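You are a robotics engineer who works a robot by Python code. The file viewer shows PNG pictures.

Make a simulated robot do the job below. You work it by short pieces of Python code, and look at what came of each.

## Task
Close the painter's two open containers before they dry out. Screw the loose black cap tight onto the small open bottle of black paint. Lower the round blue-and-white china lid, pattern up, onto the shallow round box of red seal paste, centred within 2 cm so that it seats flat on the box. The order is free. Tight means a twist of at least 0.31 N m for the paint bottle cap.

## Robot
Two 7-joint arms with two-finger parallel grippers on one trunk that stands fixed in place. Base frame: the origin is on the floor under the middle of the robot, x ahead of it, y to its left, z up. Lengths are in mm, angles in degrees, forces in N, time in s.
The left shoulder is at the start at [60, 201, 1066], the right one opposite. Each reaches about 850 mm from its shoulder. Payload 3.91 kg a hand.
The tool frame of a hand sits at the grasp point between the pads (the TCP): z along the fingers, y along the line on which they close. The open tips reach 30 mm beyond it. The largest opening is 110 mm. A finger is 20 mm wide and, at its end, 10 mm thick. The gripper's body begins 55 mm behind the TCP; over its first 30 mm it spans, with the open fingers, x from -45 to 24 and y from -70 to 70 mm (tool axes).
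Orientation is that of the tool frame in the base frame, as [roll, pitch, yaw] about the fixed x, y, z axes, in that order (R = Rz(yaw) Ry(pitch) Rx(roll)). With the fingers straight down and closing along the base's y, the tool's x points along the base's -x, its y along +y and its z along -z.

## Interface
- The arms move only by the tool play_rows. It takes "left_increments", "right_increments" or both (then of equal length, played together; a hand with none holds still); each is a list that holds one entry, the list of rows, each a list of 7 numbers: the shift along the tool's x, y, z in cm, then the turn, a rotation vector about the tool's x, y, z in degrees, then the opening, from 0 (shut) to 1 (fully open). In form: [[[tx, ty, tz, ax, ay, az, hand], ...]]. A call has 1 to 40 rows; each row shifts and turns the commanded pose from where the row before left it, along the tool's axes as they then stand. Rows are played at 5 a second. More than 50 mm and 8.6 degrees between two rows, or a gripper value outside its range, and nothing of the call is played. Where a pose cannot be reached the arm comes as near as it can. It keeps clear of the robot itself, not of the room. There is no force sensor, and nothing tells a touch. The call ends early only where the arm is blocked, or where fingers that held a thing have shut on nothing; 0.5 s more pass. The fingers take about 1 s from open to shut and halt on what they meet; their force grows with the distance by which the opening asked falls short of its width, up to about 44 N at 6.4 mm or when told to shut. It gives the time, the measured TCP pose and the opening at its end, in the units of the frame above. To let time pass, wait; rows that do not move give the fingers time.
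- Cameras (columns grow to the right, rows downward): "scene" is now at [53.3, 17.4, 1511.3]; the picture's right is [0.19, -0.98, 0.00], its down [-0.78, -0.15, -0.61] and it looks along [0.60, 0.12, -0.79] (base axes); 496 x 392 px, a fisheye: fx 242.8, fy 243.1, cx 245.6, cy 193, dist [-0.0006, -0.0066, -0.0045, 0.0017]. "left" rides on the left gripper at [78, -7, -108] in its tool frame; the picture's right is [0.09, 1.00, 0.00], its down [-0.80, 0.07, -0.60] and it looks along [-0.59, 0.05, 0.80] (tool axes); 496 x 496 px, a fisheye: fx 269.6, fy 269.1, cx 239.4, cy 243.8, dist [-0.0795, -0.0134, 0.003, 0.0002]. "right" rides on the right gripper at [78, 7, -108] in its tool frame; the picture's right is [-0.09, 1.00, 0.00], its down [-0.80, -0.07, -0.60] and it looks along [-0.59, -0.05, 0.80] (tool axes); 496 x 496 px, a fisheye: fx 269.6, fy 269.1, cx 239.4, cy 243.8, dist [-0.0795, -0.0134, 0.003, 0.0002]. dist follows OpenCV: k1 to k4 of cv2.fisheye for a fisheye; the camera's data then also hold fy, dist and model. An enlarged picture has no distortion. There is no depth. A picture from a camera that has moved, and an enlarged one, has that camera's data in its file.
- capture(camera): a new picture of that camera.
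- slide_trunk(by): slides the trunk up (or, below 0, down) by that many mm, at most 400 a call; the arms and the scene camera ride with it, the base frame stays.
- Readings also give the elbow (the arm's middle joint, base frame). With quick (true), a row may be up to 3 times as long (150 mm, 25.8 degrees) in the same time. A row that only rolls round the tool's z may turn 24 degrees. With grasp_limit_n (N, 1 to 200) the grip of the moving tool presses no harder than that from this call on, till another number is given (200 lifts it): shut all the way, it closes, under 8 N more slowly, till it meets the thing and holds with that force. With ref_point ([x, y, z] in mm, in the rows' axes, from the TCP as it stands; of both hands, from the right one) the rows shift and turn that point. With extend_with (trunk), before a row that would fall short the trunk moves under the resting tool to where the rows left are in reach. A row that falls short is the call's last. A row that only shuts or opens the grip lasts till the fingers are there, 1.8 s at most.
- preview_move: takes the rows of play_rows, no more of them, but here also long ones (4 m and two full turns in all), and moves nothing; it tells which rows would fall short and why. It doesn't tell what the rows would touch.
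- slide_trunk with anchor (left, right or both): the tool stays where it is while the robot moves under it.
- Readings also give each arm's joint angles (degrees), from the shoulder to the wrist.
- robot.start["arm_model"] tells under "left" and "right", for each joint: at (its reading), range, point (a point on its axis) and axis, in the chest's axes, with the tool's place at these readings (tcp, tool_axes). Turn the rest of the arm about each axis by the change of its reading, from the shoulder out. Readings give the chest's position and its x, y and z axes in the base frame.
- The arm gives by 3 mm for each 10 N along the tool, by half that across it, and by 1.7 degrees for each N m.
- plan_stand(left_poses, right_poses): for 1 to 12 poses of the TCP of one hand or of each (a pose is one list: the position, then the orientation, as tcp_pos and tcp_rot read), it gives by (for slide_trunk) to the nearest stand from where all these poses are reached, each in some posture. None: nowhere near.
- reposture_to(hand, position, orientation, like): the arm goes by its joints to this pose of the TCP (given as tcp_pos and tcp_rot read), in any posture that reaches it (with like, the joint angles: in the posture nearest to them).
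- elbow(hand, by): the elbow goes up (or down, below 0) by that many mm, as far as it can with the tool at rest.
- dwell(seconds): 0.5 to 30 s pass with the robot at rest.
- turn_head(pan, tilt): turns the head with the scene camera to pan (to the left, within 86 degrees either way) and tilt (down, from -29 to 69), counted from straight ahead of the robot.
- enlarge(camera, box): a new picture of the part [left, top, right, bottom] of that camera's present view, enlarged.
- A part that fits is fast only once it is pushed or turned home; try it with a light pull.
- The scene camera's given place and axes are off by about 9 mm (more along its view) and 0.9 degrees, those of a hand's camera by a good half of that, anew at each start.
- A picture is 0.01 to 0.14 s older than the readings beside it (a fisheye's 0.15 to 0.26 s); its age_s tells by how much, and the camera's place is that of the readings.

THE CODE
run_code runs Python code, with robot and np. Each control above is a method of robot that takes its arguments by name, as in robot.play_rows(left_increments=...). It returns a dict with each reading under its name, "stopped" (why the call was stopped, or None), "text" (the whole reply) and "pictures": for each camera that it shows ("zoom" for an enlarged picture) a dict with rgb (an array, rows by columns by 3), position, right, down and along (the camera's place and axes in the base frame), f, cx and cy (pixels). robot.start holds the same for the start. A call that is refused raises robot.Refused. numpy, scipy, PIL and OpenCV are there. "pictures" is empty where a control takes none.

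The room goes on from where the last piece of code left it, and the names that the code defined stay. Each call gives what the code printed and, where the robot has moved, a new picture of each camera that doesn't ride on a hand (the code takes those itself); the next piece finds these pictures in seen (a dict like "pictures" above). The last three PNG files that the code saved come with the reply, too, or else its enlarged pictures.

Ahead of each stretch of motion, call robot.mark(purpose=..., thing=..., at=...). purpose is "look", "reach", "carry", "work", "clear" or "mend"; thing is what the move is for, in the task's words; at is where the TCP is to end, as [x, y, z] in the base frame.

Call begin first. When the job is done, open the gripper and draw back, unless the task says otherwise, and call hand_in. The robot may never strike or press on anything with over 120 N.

Request:
begin()

```text
The code runs in /workdir/runs/start0.
time_s: 0.0
left_tcp_pos: [354.7, 381.3, 1107.8]
left_tcp_rot: [-180.0, -0.1, -179.9]
left_grip_width: 109.9
left_joint angles: [13.7, -0.8, -2.0, 98.9, -19.8, 77.0, -12.0]
left_elbow: [55.0, 313.4, 1384.0]
right_tcp_pos: [439.0, 72.8, 1078.4]
right_tcp_rot: [180.0, -0.1, -179.8]
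right_grip_width: 110.0
right_joint angles: [-49.0, 42.2, -13.1, 75.4, -7.1, 75.9, 40.7]
right_elbow: [211.9, -127.4, 1359.2]
trunk travel left (down, up): [-510.0, 80.0]
chest position: [0.7, 1.3, 1065.1]
chest axes: [[1.0, 0.0004, -0.0014], [-0.0004, 1.0, -0.0011], [0.0014, 0.0011, 1.0]]
head pan, tilt: [11.0, 52.3]
at 0 s; pictures: scene
```

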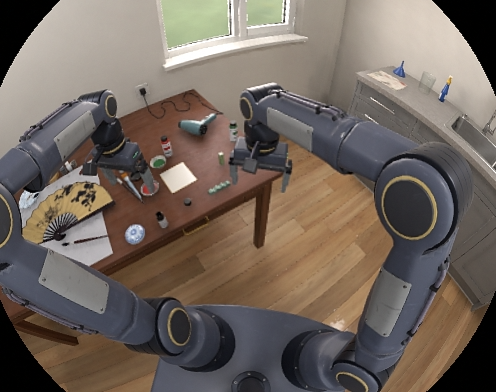

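```python
from PIL import Image
import cv2, json
def save(p,name,s=1):
    im=Image.fromarray(p['rgb'])
    if s!=1: im=im.resize((int(im.width*s),int(im.height*s)),Image.LANCZOS)
    im.save(name)
print(robot.start.keys())
print(robot.start['arm_model'])
s0=robot.start['pictures']['scene']
print({k:v for k,v in s0.items() if k!='rgb'})
z0=robot.enlarge(camera='scene',box=[100,140,230,260])['pictures']['zoom']
print({k:v for k,v in z0.items() if k!='rgb'}, z0['rgb'].shape)
l0=robot.capture(camera='left')['pictures']['left']
r0=robot.capture(camera='right')['pictures']['right']
print({k:v for k,v in l0.items() if k!='rgb'})
print({k:v for k,v in r0.items() if k!='rgb'})
save(z0,'z0.png',1.5);save(l0,'l0.png',2);save(r0,'r0.png',2)
```

```text
dict_keys(['stopped', 'text', 'time_s', 'left_tcp_pos', 'left_tcp_rot', 'left_grip_width', 'left_joint angles', 'left_elbow', 'right_tcp_pos', 'right_tcp_rot', 'right_grip_width', 'right_joint angles', 'right_elbow', 'trunk travel left (down, up)', 'chest position', 'chest axes', 'head pan, tilt', 'pictures', 'arm_model'])
{'left': {'at': [13.75, -0.8, -1.98, 98.94, -19.83, 76.96, -12.03], 'range': [[-129.0, 129.0], [-84.0, 118.0], [-147.0, 147.0], [2.0, 152.0], [-164.0, 164.0], [-115.0, 115.0], [-172.0, 172.0]], 'point': [[58.7, 145.2, -150.7], [58.5, 200.2, 0.5], [56.9, 234.6, 95.9], [53.4, 314.7, 318.5], [148.6, 335.1, 296.2], [350.8, 378.3, 248.8], [351.0, 378.4, 178.8]], 'axis': [[-0.0014, 0.3419, 0.9398], [-0.2372, 0.9128, -0.3324], [0.0149, -0.3387, -0.9408], [-0.2706, 0.9044, -0.3299], [-0.9532, -0.2037, 0.2235], [-0.2088, 0.978, 0.0008], [-0.002, -0.0012, 1.0]], 'slides': [False, False, False, False, False, False, False], 'tcp': [351.2, 378.5, 43.8], 'tool_axes': [[-1.0, -0.0004, -0.002], [-0.0004, 1.0, 0.0012], [0.002, 0.0012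, -1.0]]}, 'right': {'at': [-49.05, 42.16, -13.09, 75.36, -7.08, 75.93, 40.73], 'range': [[-129.0, 129.0], [-84.0, 118.0], [-147.0, 147.0], [2.0, 152.0], [-164.0, 164.0], [-115.0, 115.0], [-172.0, 172.0]], 'point': [[58.7, -147.2, -151.0], [58.5, -202.6, 0.1], [102.9, -180.2, 88.4], [206.7, -127.9, 294.5], [280.1, -64.6, 270.5], [436.0, 70.0, 219.4], [436.1, 70.1, 149.4]], 'axis': [[0.0014, 0.3439, -0.939], [-0.7556, 0.6154, 0.2243], [0.4387, 0.221, 0.8711], [-0.6258, 0.7707, 0.1196], [0.7349, 0.634, -0.2408], [-0.6533, 0.7571, -0.0001], [0.0019, 0.0015, -1.0]], 'slides': [False, False, False, False, False, False, False], 'tcp': [436.4, 70.3, 14.4], 'tool_axes': [[-1.0, -0.001, -0.0019], [-0.001, 1.0, 0.0015], [0.0019, 0.0015, -1.0]]}}
{'position': array([  53.3,   17.4, 1511.3]), 'right': array([ 1.905e-01, -9.817e-01,  8.000e-04]), 'down': array([-0.7776, -0.1514, -0.6102]), 'along': array([ 0.5992,  0.1157, -0.7922]), 'f': 242.8, 'cx': 245.6, 'cy': 193.0, 'fy': 243.1, 'dist': array([-0.0006, -0.0066, -0.0045,  0.0017]), 'model': 'fisheye', 'age_s': 0.229}
{'position': array([  53.3,   17.4, 1511.3]), 'right': array([ 1.905e-01, -9.817e-01,  8.000e-04]), 'down': array([-0.7776, -0.1514, -0.6102]), 'along': array([ 0.5992,  0.1157, -0.7922]), 'f': 771.6, 'cx': 545.5, 'cy': 220.4, 'age_s': 0.229} (496, 496, 3)
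{'position': array([ 277.3,  373. , 1216.6]), 'right': array([-0.0874,  0.9962, -0.0016]), 'down': array([0.8024, 0.0714, 0.5926]), 'along': array([ 0.5904,  0.0506, -0.8055]), 'f': 269.6, 'cx': 239.4, 'cy': 243.8, 'fy': 269.1, 'dist': array([-0.0795, -0.0134,  0.003 ,  0.0002]), 'model': 'fisheye', 'age_s': 0.243}
{'position': array([ 361. ,   78.7, 1186.5]), 'right': array([ 0.0847,  0.9964, -0.0015]), 'down': array([ 0.8012, -0.0672,  0.5946]), 'along': array([ 0.5924, -0.0515, -0.804 ]), 'f': 269.6, 'cx': 239.4, 'cy': 243.8, 'fy': 269.1, 'dist': array([-0.0795, -0.0134,  0.003 ,  0.0002]), 'model': 'fisheye', 'age_s': 0.213}
at 0 s; pictures: z0.png, l0.png, r0.png
```

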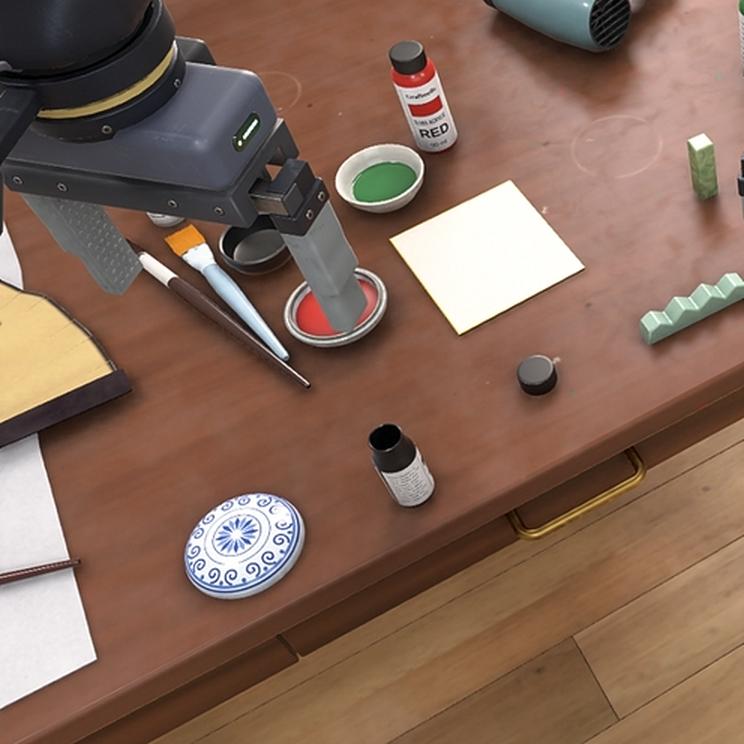

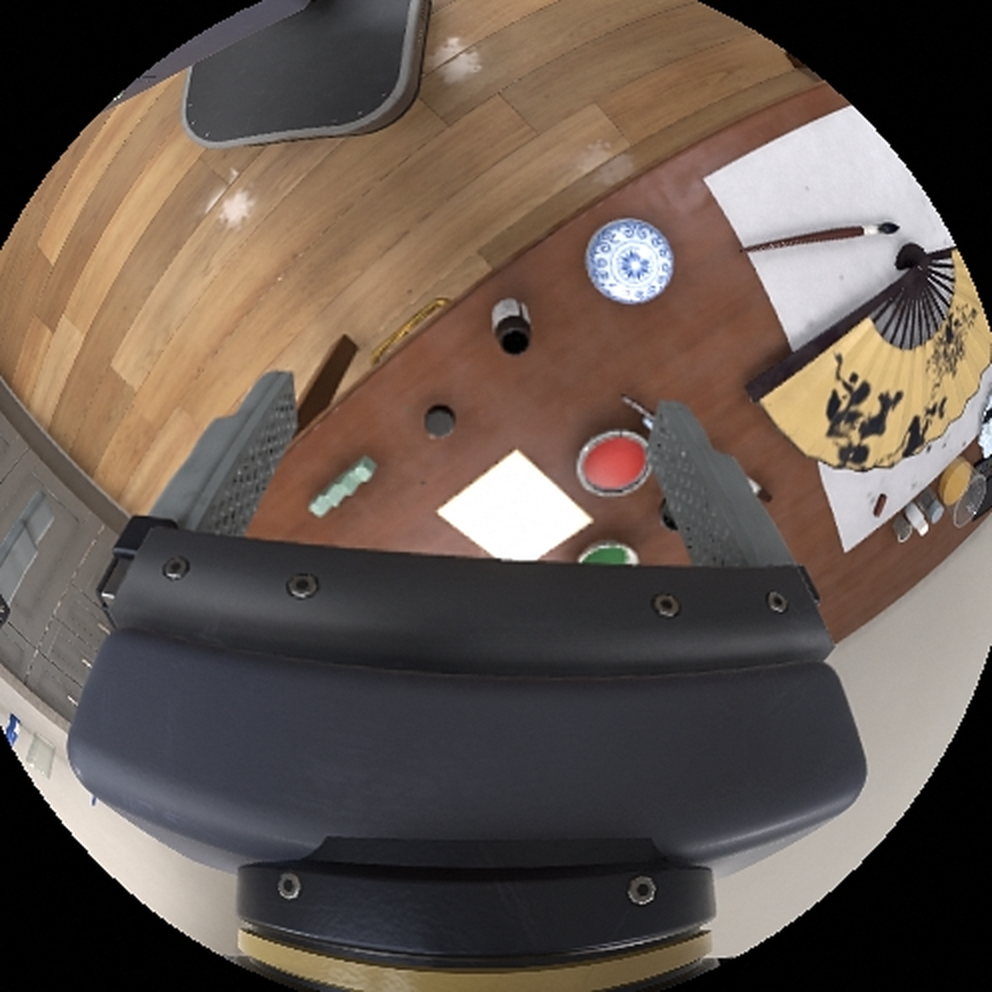

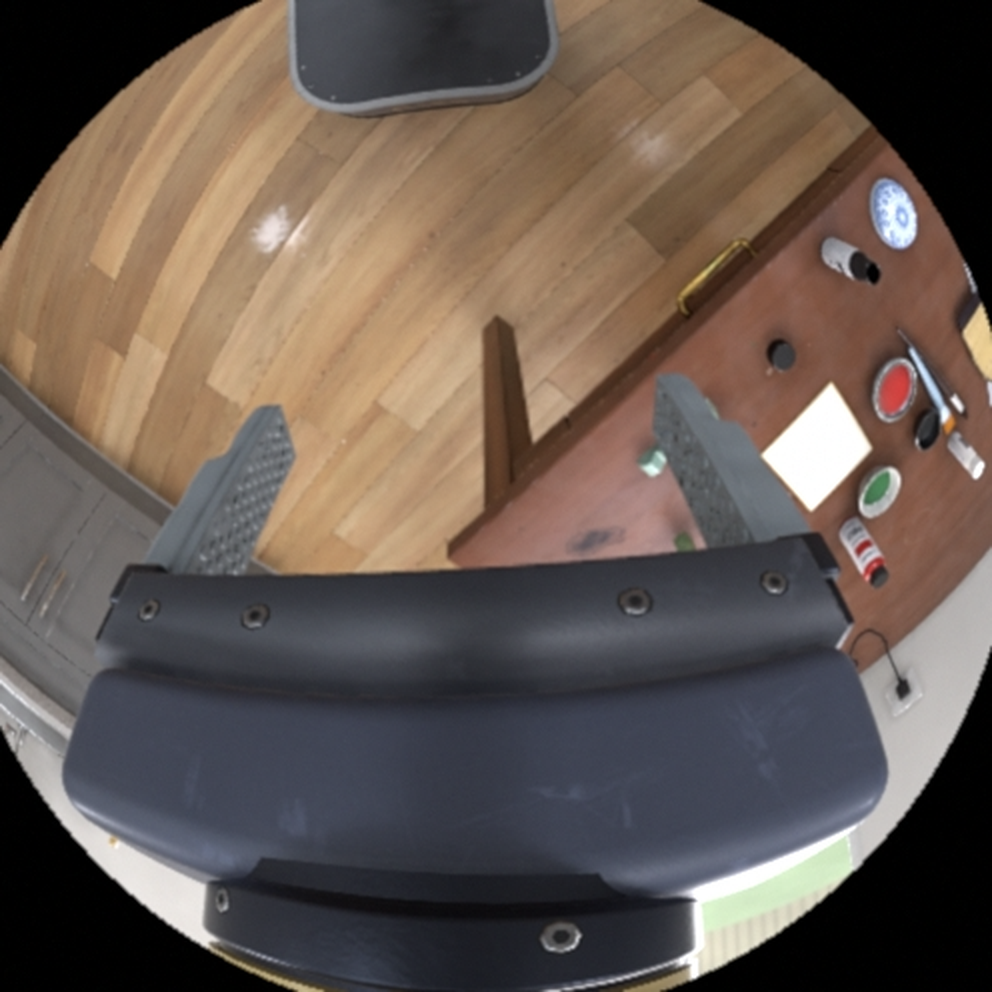

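```python
zl=robot.enlarge(camera='left',box=[200,100,360,260])['pictures']['zoom']
zr=robot.enlarge(camera='right',box=[345,80,495,230])['pictures']['zoom']
zs=robot.enlarge(camera='scene',box=[115,165,205,255])['pictures']['zoom']
for z in (zl,zr,zs): print({k:v for k,v in z.items() if k!='rgb'}, z['rgb'].shape)
save(zl,'zl.png',2);save(zr,'zr.png',2);save(zs,'zs.png',2)
```

```text
{'position': array([ 277.3,  373. , 1216.6]), 'right': array([-0.0874,  0.9962, -0.0016]), 'down': array([0.8024, 0.0714, 0.5926]), 'along': array([ 0.5904,  0.0506, -0.8055]), 'f': 659.0, 'cx': 114.0, 'cy': 452.4, 'age_s': 0.243} (496, 496, 3)
{'position': array([ 361. ,   78.7, 1186.5]), 'right': array([ 0.0847,  0.9964, -0.0015]), 'down': array([ 0.8012, -0.0672,  0.5946]), 'along': array([ 0.5924, -0.0515, -0.804 ]), 'f': 237.3, 'cx': -13.1, 'cy': 508.8, 'age_s': 0.213} (496, 496, 3)
{'position': array([  53.3,   17.4, 1511.3]), 'right': array([ 1.905e-01, -9.817e-01,  8.000e-04]), 'down': array([-0.7776, -0.1514, -0.6102]), 'along': array([ 0.5992,  0.1157, -0.7922]), 'f': 1116.9, 'cx': 684.5, 'cy': 157.1, 'age_s': 0.229} (496, 496, 3)
at 0 s; pictures: zl.png, zr.png, zs.png
```

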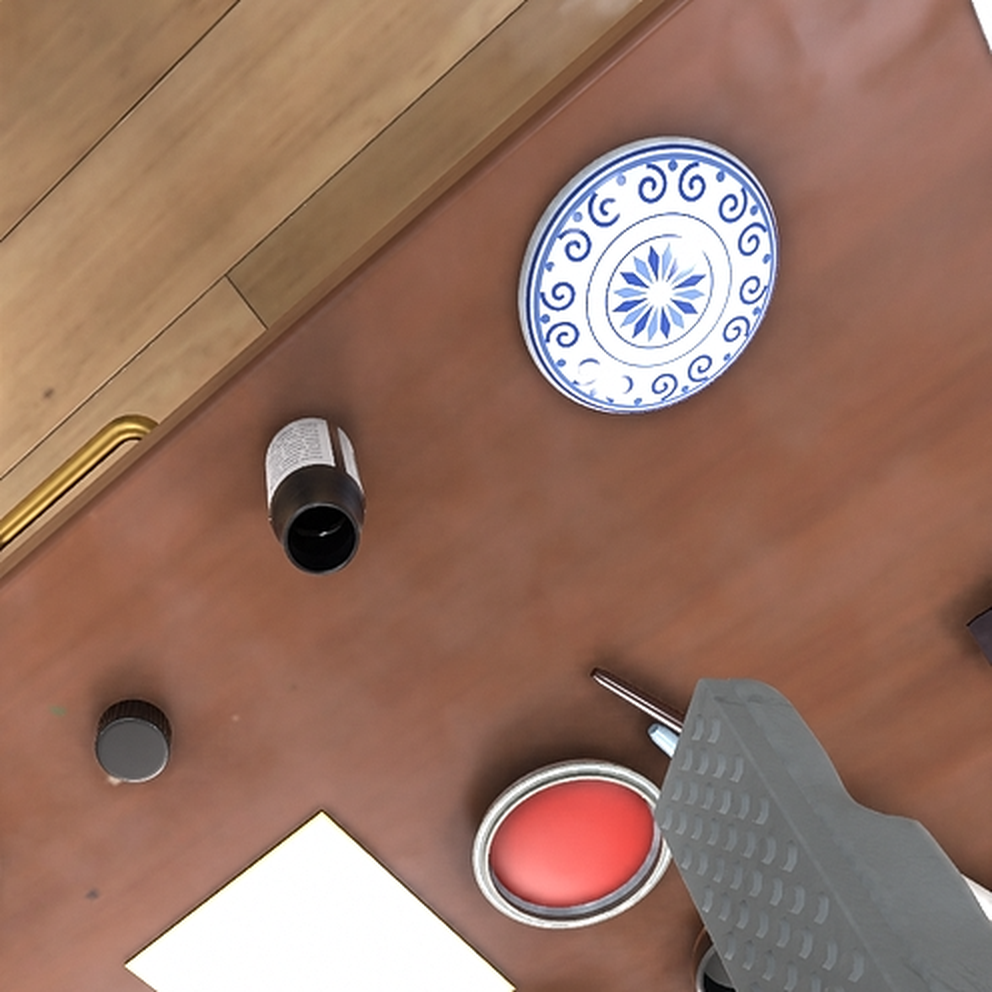

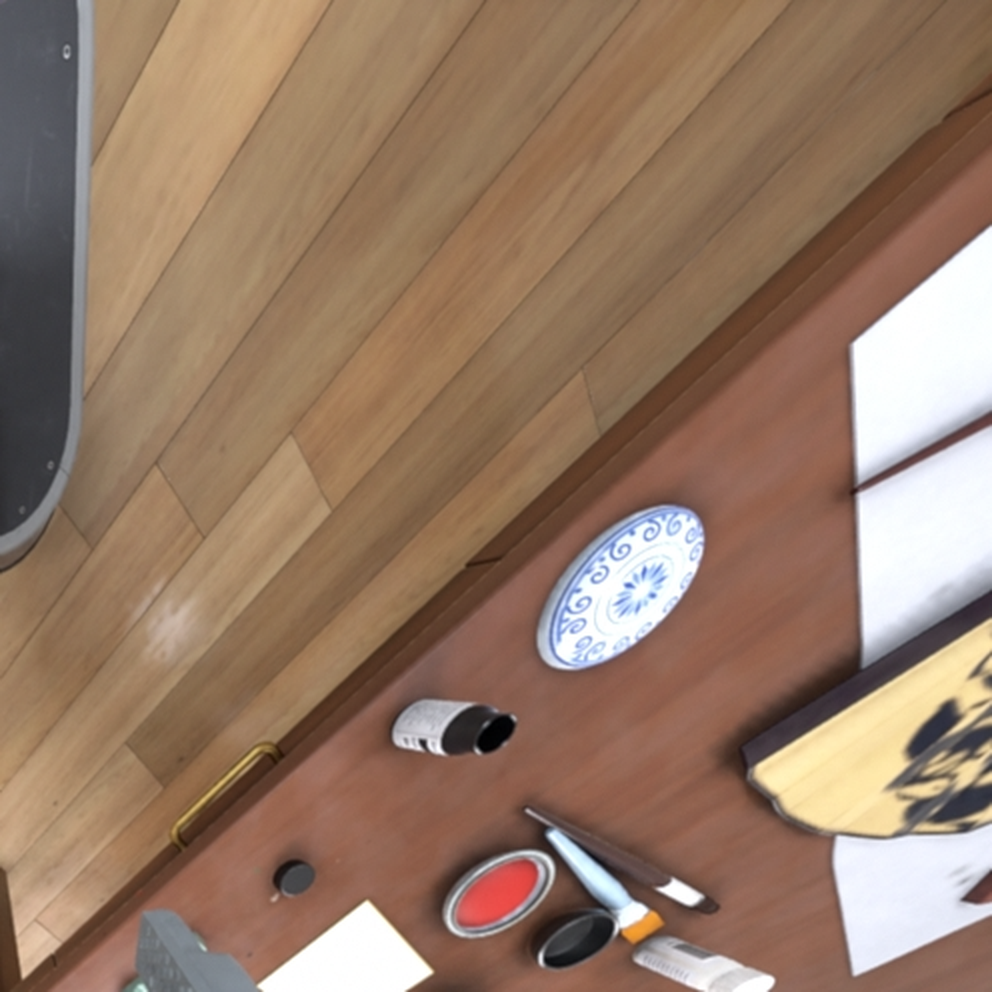

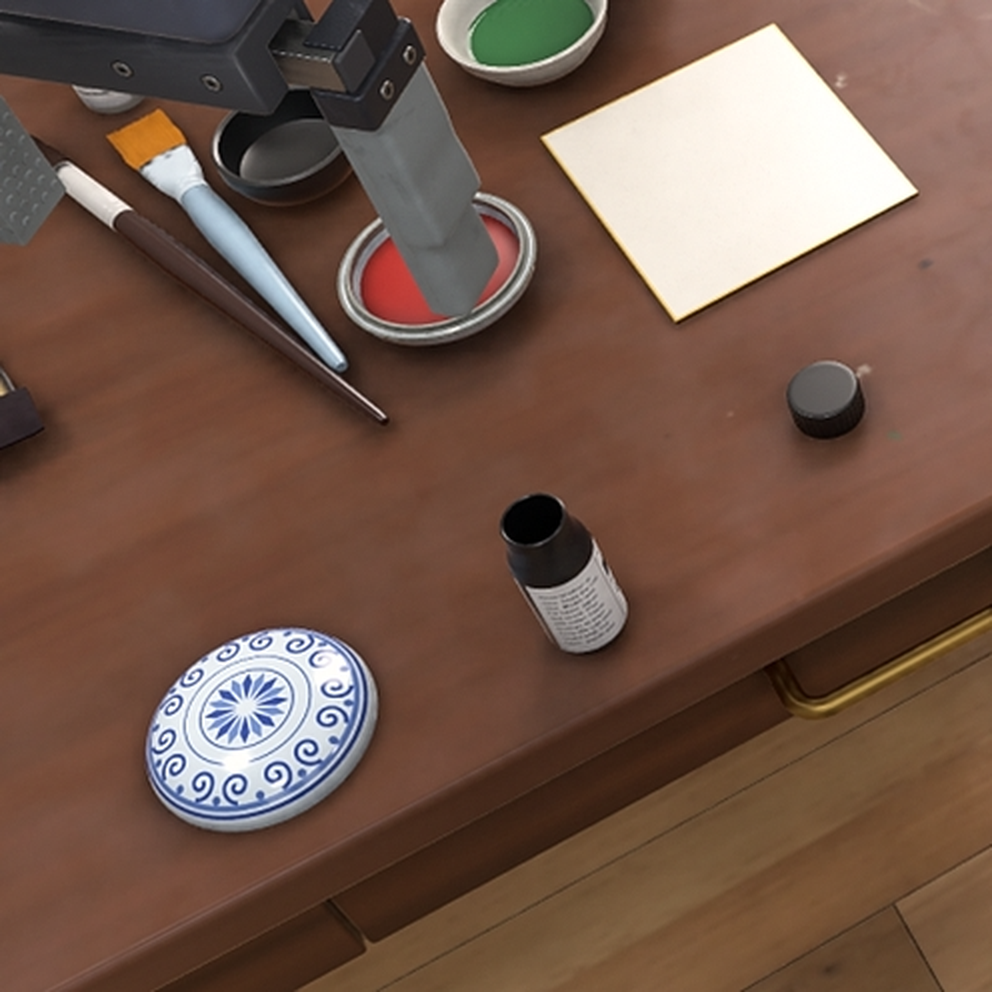

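```python
np.set_printoptions(precision=2,suppress=True,linewidth=150)
def ray(p,u,v,s=1):
    # u,v in picture scaled by s
    u=(u+0.5)/s-0.5; v=(v+0.5)/s-0.5
    if p.get('model')=='fisheye':
        K=np.array([[p['f'],0,p['cx']],[0,p['fy'],p['cy']],[0,0,1]])
        x,y=cv2.fisheye.undistortPoints(np.array([[[u,v]]],float),K,np.array(p['dist'],float))[0,0]
    else:
        x=(u-p['cx'])/p['f']; y=(v-p['cy'])/p['f']
    d=np.array(p['right'])*x+np.array(p['down'])*y+np.array(p['along'])
    return np.array(p['position'],float), d/np.linalg.norm(d)
def tri(rays):
    A=np.zeros((3,3));b=np.zeros(3)
    for o,d in rays:
        M=np.eye(3)-np.outer(d,d);A+=M;b+=M@o
    X=np.linalg.solve(A,b)
    return X,[round(float(np.linalg.norm(np.cross(X-o,d))),1) for o,d in rays]
def onz(p,u,v,z,s=1):
    o,d=ray(p,u,v,s); return o+d*(z-o[2])/d[2]
def proj(p,X,s=1):
    X=np.atleast_2d(X)-np.array(p['position'])
    c=X@np.linalg.inv(np.array([p['right'],p['down'],p['along']]))
    if p.get('model')=='fisheye':
        r=np.hypot(c[:,0],c[:,1]);th=np.arctan2(r,c[:,2]);k=p['dist']
        td=th*(1+k[0]*th**2+k[1]*th**4+k[2]*th**6+k[3]*th**8)
        uv=np.stack([p['f']*td*c[:,0]/r+p['cx'],p['fy']*td*c[:,1]/r+p['cy']],1)
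    else:
        uv=np.stack([p['f']*c[:,0]/c[:,2]+p['cx'],p['f']*c[:,1]/c[:,2]+p['cy']],1)
    return (uv+0.5)*s-0.5
pts={'lidtop':[(659,293),(641,589),(246,708)],
'mouth':[(323,537),(495,733),(533,519)],
'captop':[(132,749),(295,877),(824,388)],
'card1':[(322,811),(368,900),(677,321)],
'card2':[(124,966),None,(918,193)],
'card3':[None,(434,972),(542,136)],
'brushtip':[(594,672),(527,810),(386,420)],
'box':[(573,843),(499,893),(437,267)]}
for k,v in pts.items():
    R=[ray(p,*q,2) for p,q in zip((zl,zr,zs),v) if q]
    print(k,*tri(R))
    if len(R)==3: print('    LR',*tri(R[:2]),' LS',*tri([R[0],R[2]]),' RS',*tri(R[1:]))
a=robot.enlarge(camera='left',box=[205,140,285,220])['pictures']['zoom']
b=robot.enlarge(camera='scene',box=[140,185,200,245])['pictures']['zoom']
c=robot.enlarge(camera='right',box=[400,130,485,215])['pictures']['zoom']
save(a,'a.png',2);save(b,'b.png',2);save(c,'c.png',2)
```

```text
lidtop [356.75 509.9  768.37] [5.1, 5.0, 9.7]
    LR [356.18 514.78 770.22] [0.8, 0.8]  LS [365.37 522.73 735.37] [4.8, 4.8]  RS [353.97 493.8  784.07] [5.7, 5.7]
mouth [424.8  409.94 821.95] [4.7, 5.9, 9.9]
    LR [423.42 414.4  825.14] [1.0, 1.0]  LS [438.27 416.88 790.4 ] [3.0, 3.0]  RS [417.48 391.53 843.87] [5.4, 5.4]
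captop [542.3  353.17 755.79] [3.7, 6.3, 9.6]
    LR [539.12 357.02 760.39] [0.4, 0.4]  LS [559.81 355.49 727.25] [1.9, 1.9]  RS [520.65 328.97 797.29] [4.3, 4.3]
card1 [570.99 432.78 748.45] [5.1, 7.6, 11.1]
    LR [568.68 437.19 752.84] [2.8, 2.8]  LS [596.99 442.93 705.42] [1.8, 1.8]  RS [548.52 403.14 789.38] [5.7, 5.7]
card2 [688.19 356.73 712.34] [0.1, 0.1]
card3 [628.05 493.97 793.74] [3.7, 3.7]
brushtip [493.78 525.86 758.52] [6.1, 6.9, 10.8]
    LR [493.46 531.6  760.1 ] [3.3, 3.3]  LS [519.08 548.5  705.44] [3.6, 3.6]  RS [484.08 502.11 783.25] [6.4, 6.4]
box [563.91 532.37 769.93] [6.1, 5.7, 10.4]
    LR [563.65 538.54 770.29] [2.5, 2.5]  LS [600.6  559.29 711.78] [2.3, 2.3]  RS [547.44 503.07 800.03] [4.2, 4.2]
at 0 s; pictures: a.png, b.png, c.png
```

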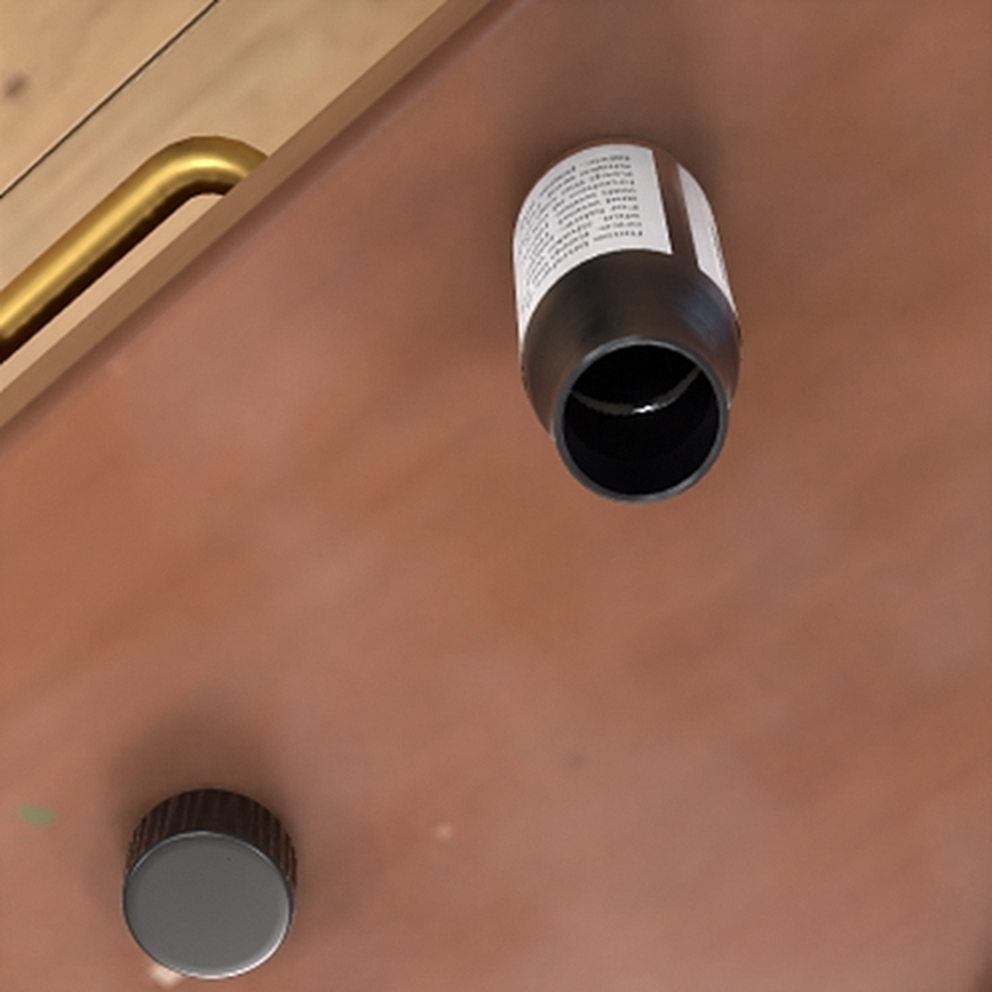

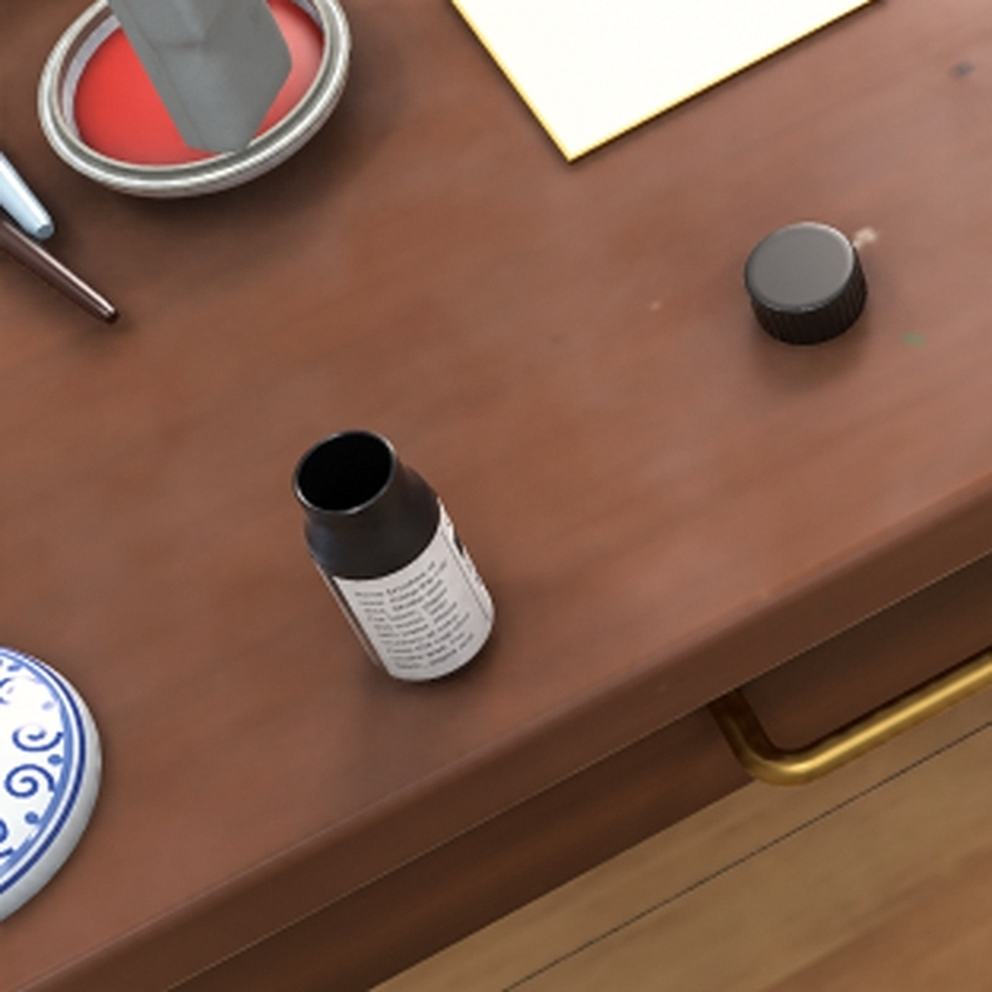

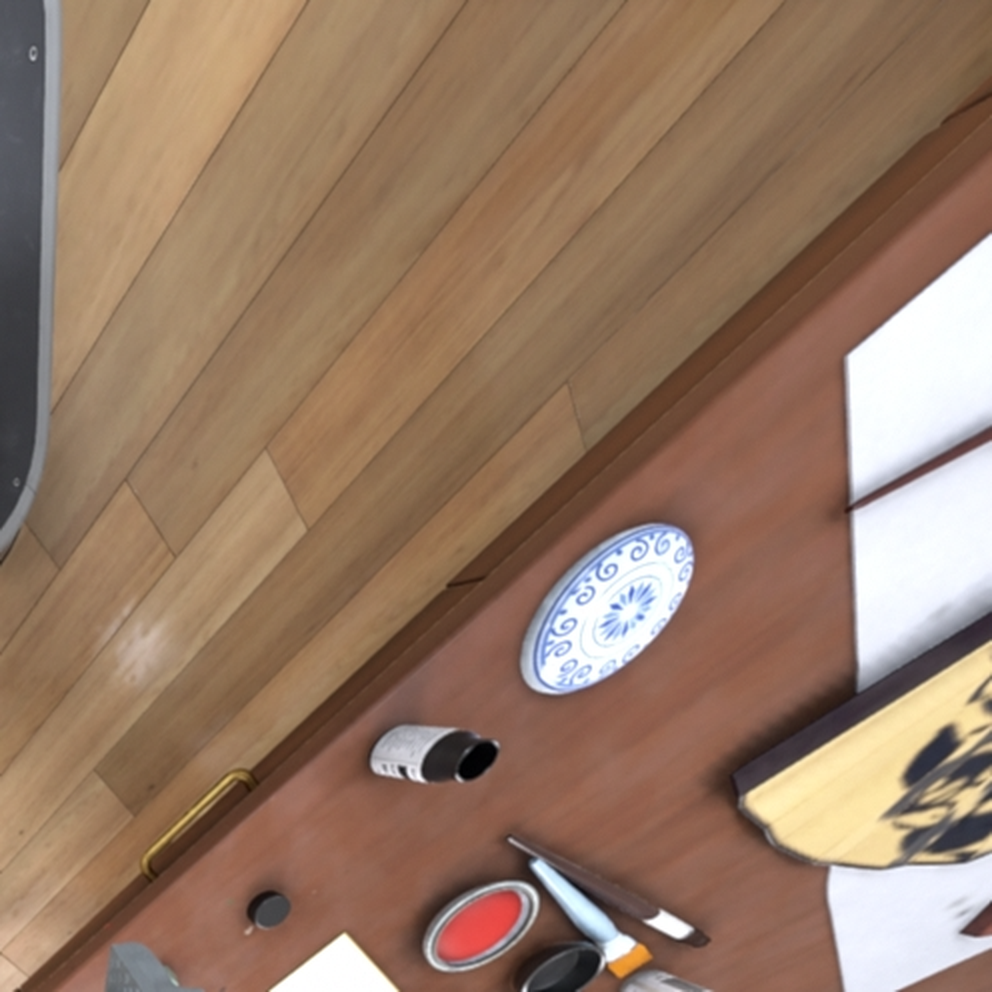

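```python
def ortho(p,z,x0,x1,y0,y1,res=0.5,grid=50):
    xs=np.arange(x1,x0,-res);ys=np.arange(y1,y0,-res)
    X,Y=np.meshgrid(xs,ys,indexing='ij')
    uv=proj(p,np.stack([X.ravel(),Y.ravel(),np.full(X.size,z)],1)).reshape(*X.shape,2).astype(np.float32)
    im=cv2.remap(np.ascontiguousarray(p['rgb']),uv[...,0],uv[...,1],cv2.INTER_CUBIC)
    if grid:
        for x in range(int(np.ceil(x0/grid)*grid),int(x1),grid):
            r=int((x1-x)/res);cv2.line(im,(0,r),(im.shape[1],r),(0,255,255),1);cv2.putText(im,str(x),(2,r-2),0,0.45,(255,255,0),1)
        for y in range(int(np.ceil(y0/grid)*grid),int(y1),grid):
            r=int((y1-y)/res);cv2.line(im,(r,0),(r,im.shape[0]),(0,255,255),1);cv2.putText(im,str(y),(r+2,12),0,0.45,(255,255,0),1)
    return im
Image.fromarray(ortho(l0,748,250,750,230,730)).save('a.png')
Image.fromarray(ortho(r0,748,250,750,230,730)).save('b.png')
g=robot.enlarge(camera='scene',box=[205,90,315,200])['pictures']['zoom']
save(g,'c.png',2)
```

```text
at 0 s; pictures: a.png, b.png, c.png
```

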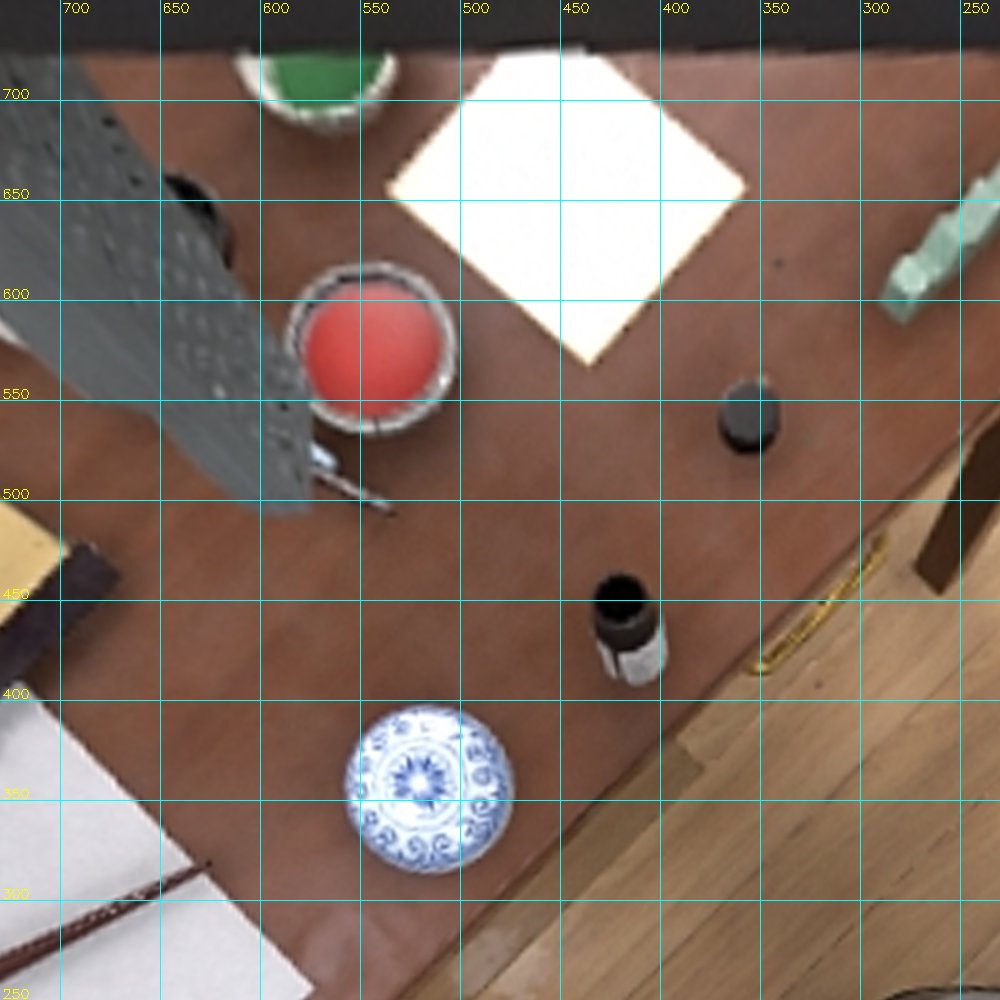

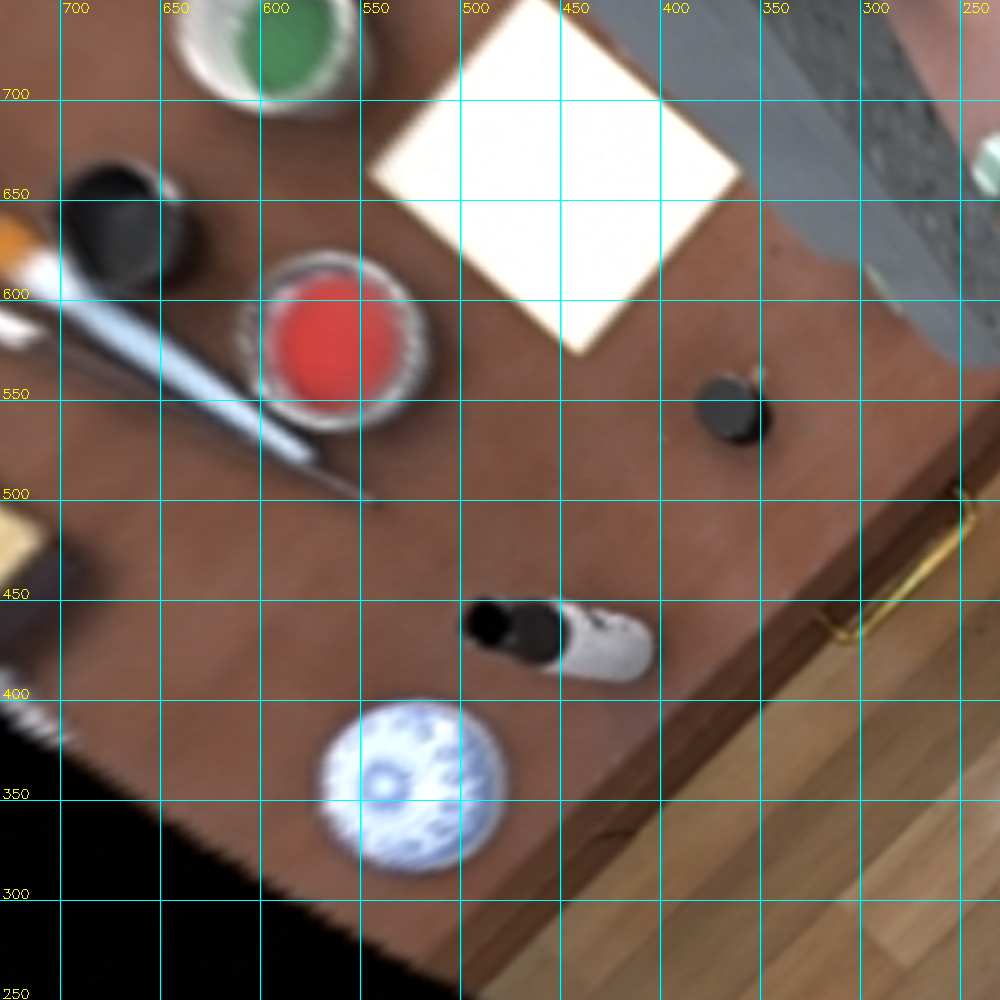

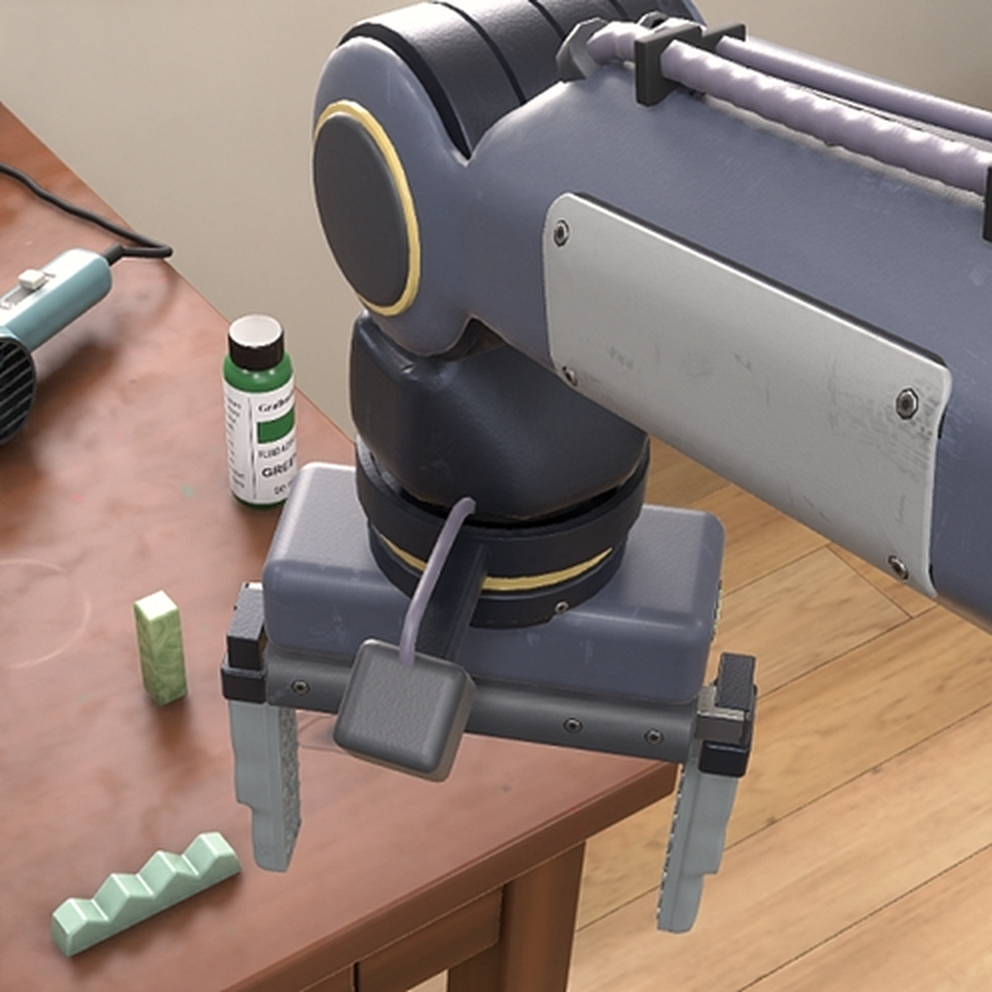

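```python
from scipy.spatial.transform import Rotation as Rot, Slerp
from scipy.optimize import least_squares
from scipy.interpolate import CubicSpline, PchipInterpolator
def R_of(rpy): return Rot.from_euler('xyz',rpy,degrees=True).as_matrix()
def rpy_of(R): return Rot.from_matrix(R).as_euler('xyz',degrees=True)
def Rz(a): return Rot.from_euler('z',a,degrees=True).as_matrix()
def down(yaw): return Rz(yaw)@np.diag([-1.,1,-1])
def side(az,tilt,up=True):
    a,t=np.radians([az,tilt])
    z=np.array([np.cos(a)*np.cos(t),np.sin(a)*np.cos(t),-np.sin(t)])
    x=np.array([np.cos(a)*np.sin(t),np.sin(a)*np.sin(t),np.cos(t)])*(1 if up else -1)
    return np.stack([x,np.cross(z,x),z],1)
last=robot.start
cmd={h:[np.array(last[h+'_tcp_pos'],float),R_of(last[h+'_tcp_rot']),1.0] for h in('left','right')}
def bez(P,s):
    P=[np.array(p,float) for p in P]
    while len(P)>1: P=[(1-s)*a+s*b for a,b in zip(P[:-1],P[1:])]
    return P[0]
def prof(n,ramp=0.3):
    t=(np.arange(n)+0.5)/n
    v=np.minimum(1,np.minimum(t,1-t)/ramp); v=np.sin(v*np.pi/2)
    return np.cumsum(v)/v.sum()
def path(h,ctrl,R=None,g=None,n=None,vmax=40,wmax=7.5,start=None):
    p0,R0,g0=start or cmd[h]
    R=R0 if R is None else R; g=g0 if g is None else g
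    P=[p0]+list(ctrl)
    ss=np.linspace(0,1,200);Q=np.array([bez(P,s) for s in ss])
    L=np.r_[0,np.cumsum(np.linalg.norm(np.diff(Q,axis=0),axis=1))]+ss*1e-6
    rv=Rot.from_matrix(R0.T@R).as_rotvec();ang=np.degrees(np.linalg.norm(rv))
    if n is None:
        n=2
        while True:
            m=np.diff(np.r_[0,prof(n)]).max()
            if m*L[-1]<=vmax and m*ang<=wmax: break
            n+=1
    out=[]
    for s in prof(n):
        u=np.interp(s*L[-1],L,ss)
        out.append([bez(P,u),R0@Rot.from_rotvec(rv*s).as_matrix(),g0+(g-g0)*s])
    return out
def rows_of(h,poses,start=None):
    p,R,g=start or cmd[h];rows=[]
    for q,S,k in poses:
        rows.append([float(x) for x in np.r_[R.T@(q-p)/10,np.degrees(Rot.from_matrix(R.T@S).as_rotvec()),np.clip(k,0,1)]])
        p,R=q,S
    return rows
def show(r):
    print('t',r['time_s'],'stopped',r['stopped'],'chest',r.get('chest position'))
    for h in('left','right'):
        e=np.degrees(Rot.from_matrix(R_of(r[h+'_tcp_rot'])@cmd[h][1].T).as_rotvec())
        print(h,r[h+'_tcp_pos'],r[h+'_tcp_rot'],'w',r[h+'_grip_width'],'err',np.array(r[h+'_tcp_pos'])-cmd[h][0],e,'q',r[h+'_joint angles'])
def play(left=None,right=None,**kw):
    global last
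    a={}
    if left: a['left_increments']=[rows_of('left',left)]
    if right: a['right_increments']=[rows_of('right',right)]
    r=robot.play_rows(**a,**kw)
    if left: cmd['left']=list(left[-1])
    if right: cmd['right']=list(right[-1])
    last=r;show(r)
    if r['stopped']: print(r['text'])
    return r
def preview(h,poses):
    print(robot.preview_move(**{h+'_increments':[rows_of(h,poses)]})['text'])
AM=robot.start['arm_model']
def fk(h,q,rd=None):
    rd=rd or last
    m=AM[h];R=np.eye(3);t=np.zeros(3);P=[]
    for i in range(7):
        p=np.array(m['point'][i]);ax=np.array(m['axis'][i]);ax=ax/np.linalg.norm(ax)
        P.append(R@p+t)
        S=Rot.from_rotvec(ax*np.radians(q[i]-m['at'][i])).as_matrix()
        t=t+R@(p-S@p);R=R@S
    C=np.array(rd['chest axes']).T;c=np.array(rd['chest position'])
    return C@(R@np.array(m['tcp'])+t)+c, C@R@np.array(m['tool_axes']).T, np.array([C@p+c for p in P])
preview('left',[[np.array(p,float),down(0),1] for p in([356,514,860],[356,514,782],[356,514,850],[565,538,850],[565,538,800],[565,538,870],[539,357,870],[539,357,782],[539,357,890],[424,414,890],[424,414,845])])
for az in(44,55):
  for up in (True,False):
    S=side(az,6,up);G=np.array([424,414,778.])-10*S[:,2]
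    pp=path('right',[G-200*S[:,2]+[0,0,80],G-90*S[:,2]],S,0.6)
    pp+=path('right',[G],start=pp[-1])
    print(az,up,len(pp));preview('right',pp)
```

```text
every row is in reach
44 True 29
right hand would fall short: row 21, 22, 23, 24, 25 (row 21: the arm would meet the robot's body; short by 12.0 mm and 4.0 degrees; another posture of the arm reaches the last pose; with extend_with the robot looks for a place from which the rows are in reach)
44 False 19
right hand would fall short: row 10, 11, 12, 13, 14, 15, 16 (row 10: the arm would meet the robot's body; short by 14.0 mm and 3.0 degrees; another posture of the arm reaches the last pose; with extend_with the robot looks for a place from which the rows are in reach)
55 True 27
every row is in reach
55 False 20
every row is in reach
at 0 s; pictures: scene
```

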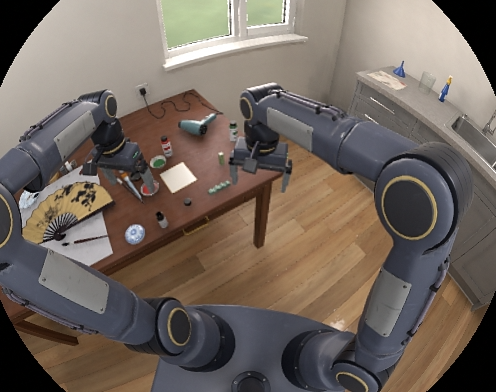

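```python
views=[]
def snap(cam,box=None):
    r=robot.capture(camera=cam) if box is None else robot.enlarge(camera=cam,box=[int(b) for b in box])
    p=r['pictures'][cam if box is None else 'zoom']
    p['cam']=cam
    if cam!='scene': p['tcp']=np.array(last[cam+'_tcp_pos']);p['R']=R_of(last[cam+'_tcp_rot'])
    return p
for p,c_ in((l0,'left'),(zl,'left'),(a,'left'),(r0,'right'),(zr,'right'),(c,'right')):
    p['cam']=c_;p['tcp']=np.array(last[c_+'_tcp_pos']);p['R']=R_of(last[c_+'_tcp_rot'])
zl_a=a;zr_c=c;zs_b=b
def zoomat(full,X,half=42):
    u,v=proj(full,X)[0]
    H,W=full['rgb'].shape[:2]
    u=np.clip(u,half,W-half);v=np.clip(v,half,H-half)
    return snap(full['cam'],[u-half,v-half,u+half,v+half])
robot.mark(purpose='reach',thing='china lid',at=[356,514,782])
play(left=path('left',[[356,514,980],[356,514,850]],down(0),1.0,vmax=45))
l1=snap('left');save(l1,'a.png',2)
l1_lid=zoomat(l1,[356,514,765],75);save(l1_lid,'b.png',2)
l1_far=zoomat(l1,[520,440,770],100);save(l1_far,'c.png',2)
```

```text
t 3.0 stopped None chest [1.1, 1.6, 1065.1]
left [356.9, 513.6, 851.3] [-180.0, -0.1, -179.9] w 109.9 err [ 0.9 -0.4  1.3] [-0.   0.1  0.1] q [35.8, 31.1, -12.5, 97.6, -12.1, 38.1, -37.1]
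right [439.3, 72.7, 1078.7] [-179.9, -0.1, -179.8] w 110.0 err [ 0.3 -0.1  0.3] [-0.1 -0.   0. ] q [-49.0, 42.1, -13.1, 75.3, -7.1, 76.1, 40.7]
at 3 s; pictures: scene, a.png, b.png, c.png
```

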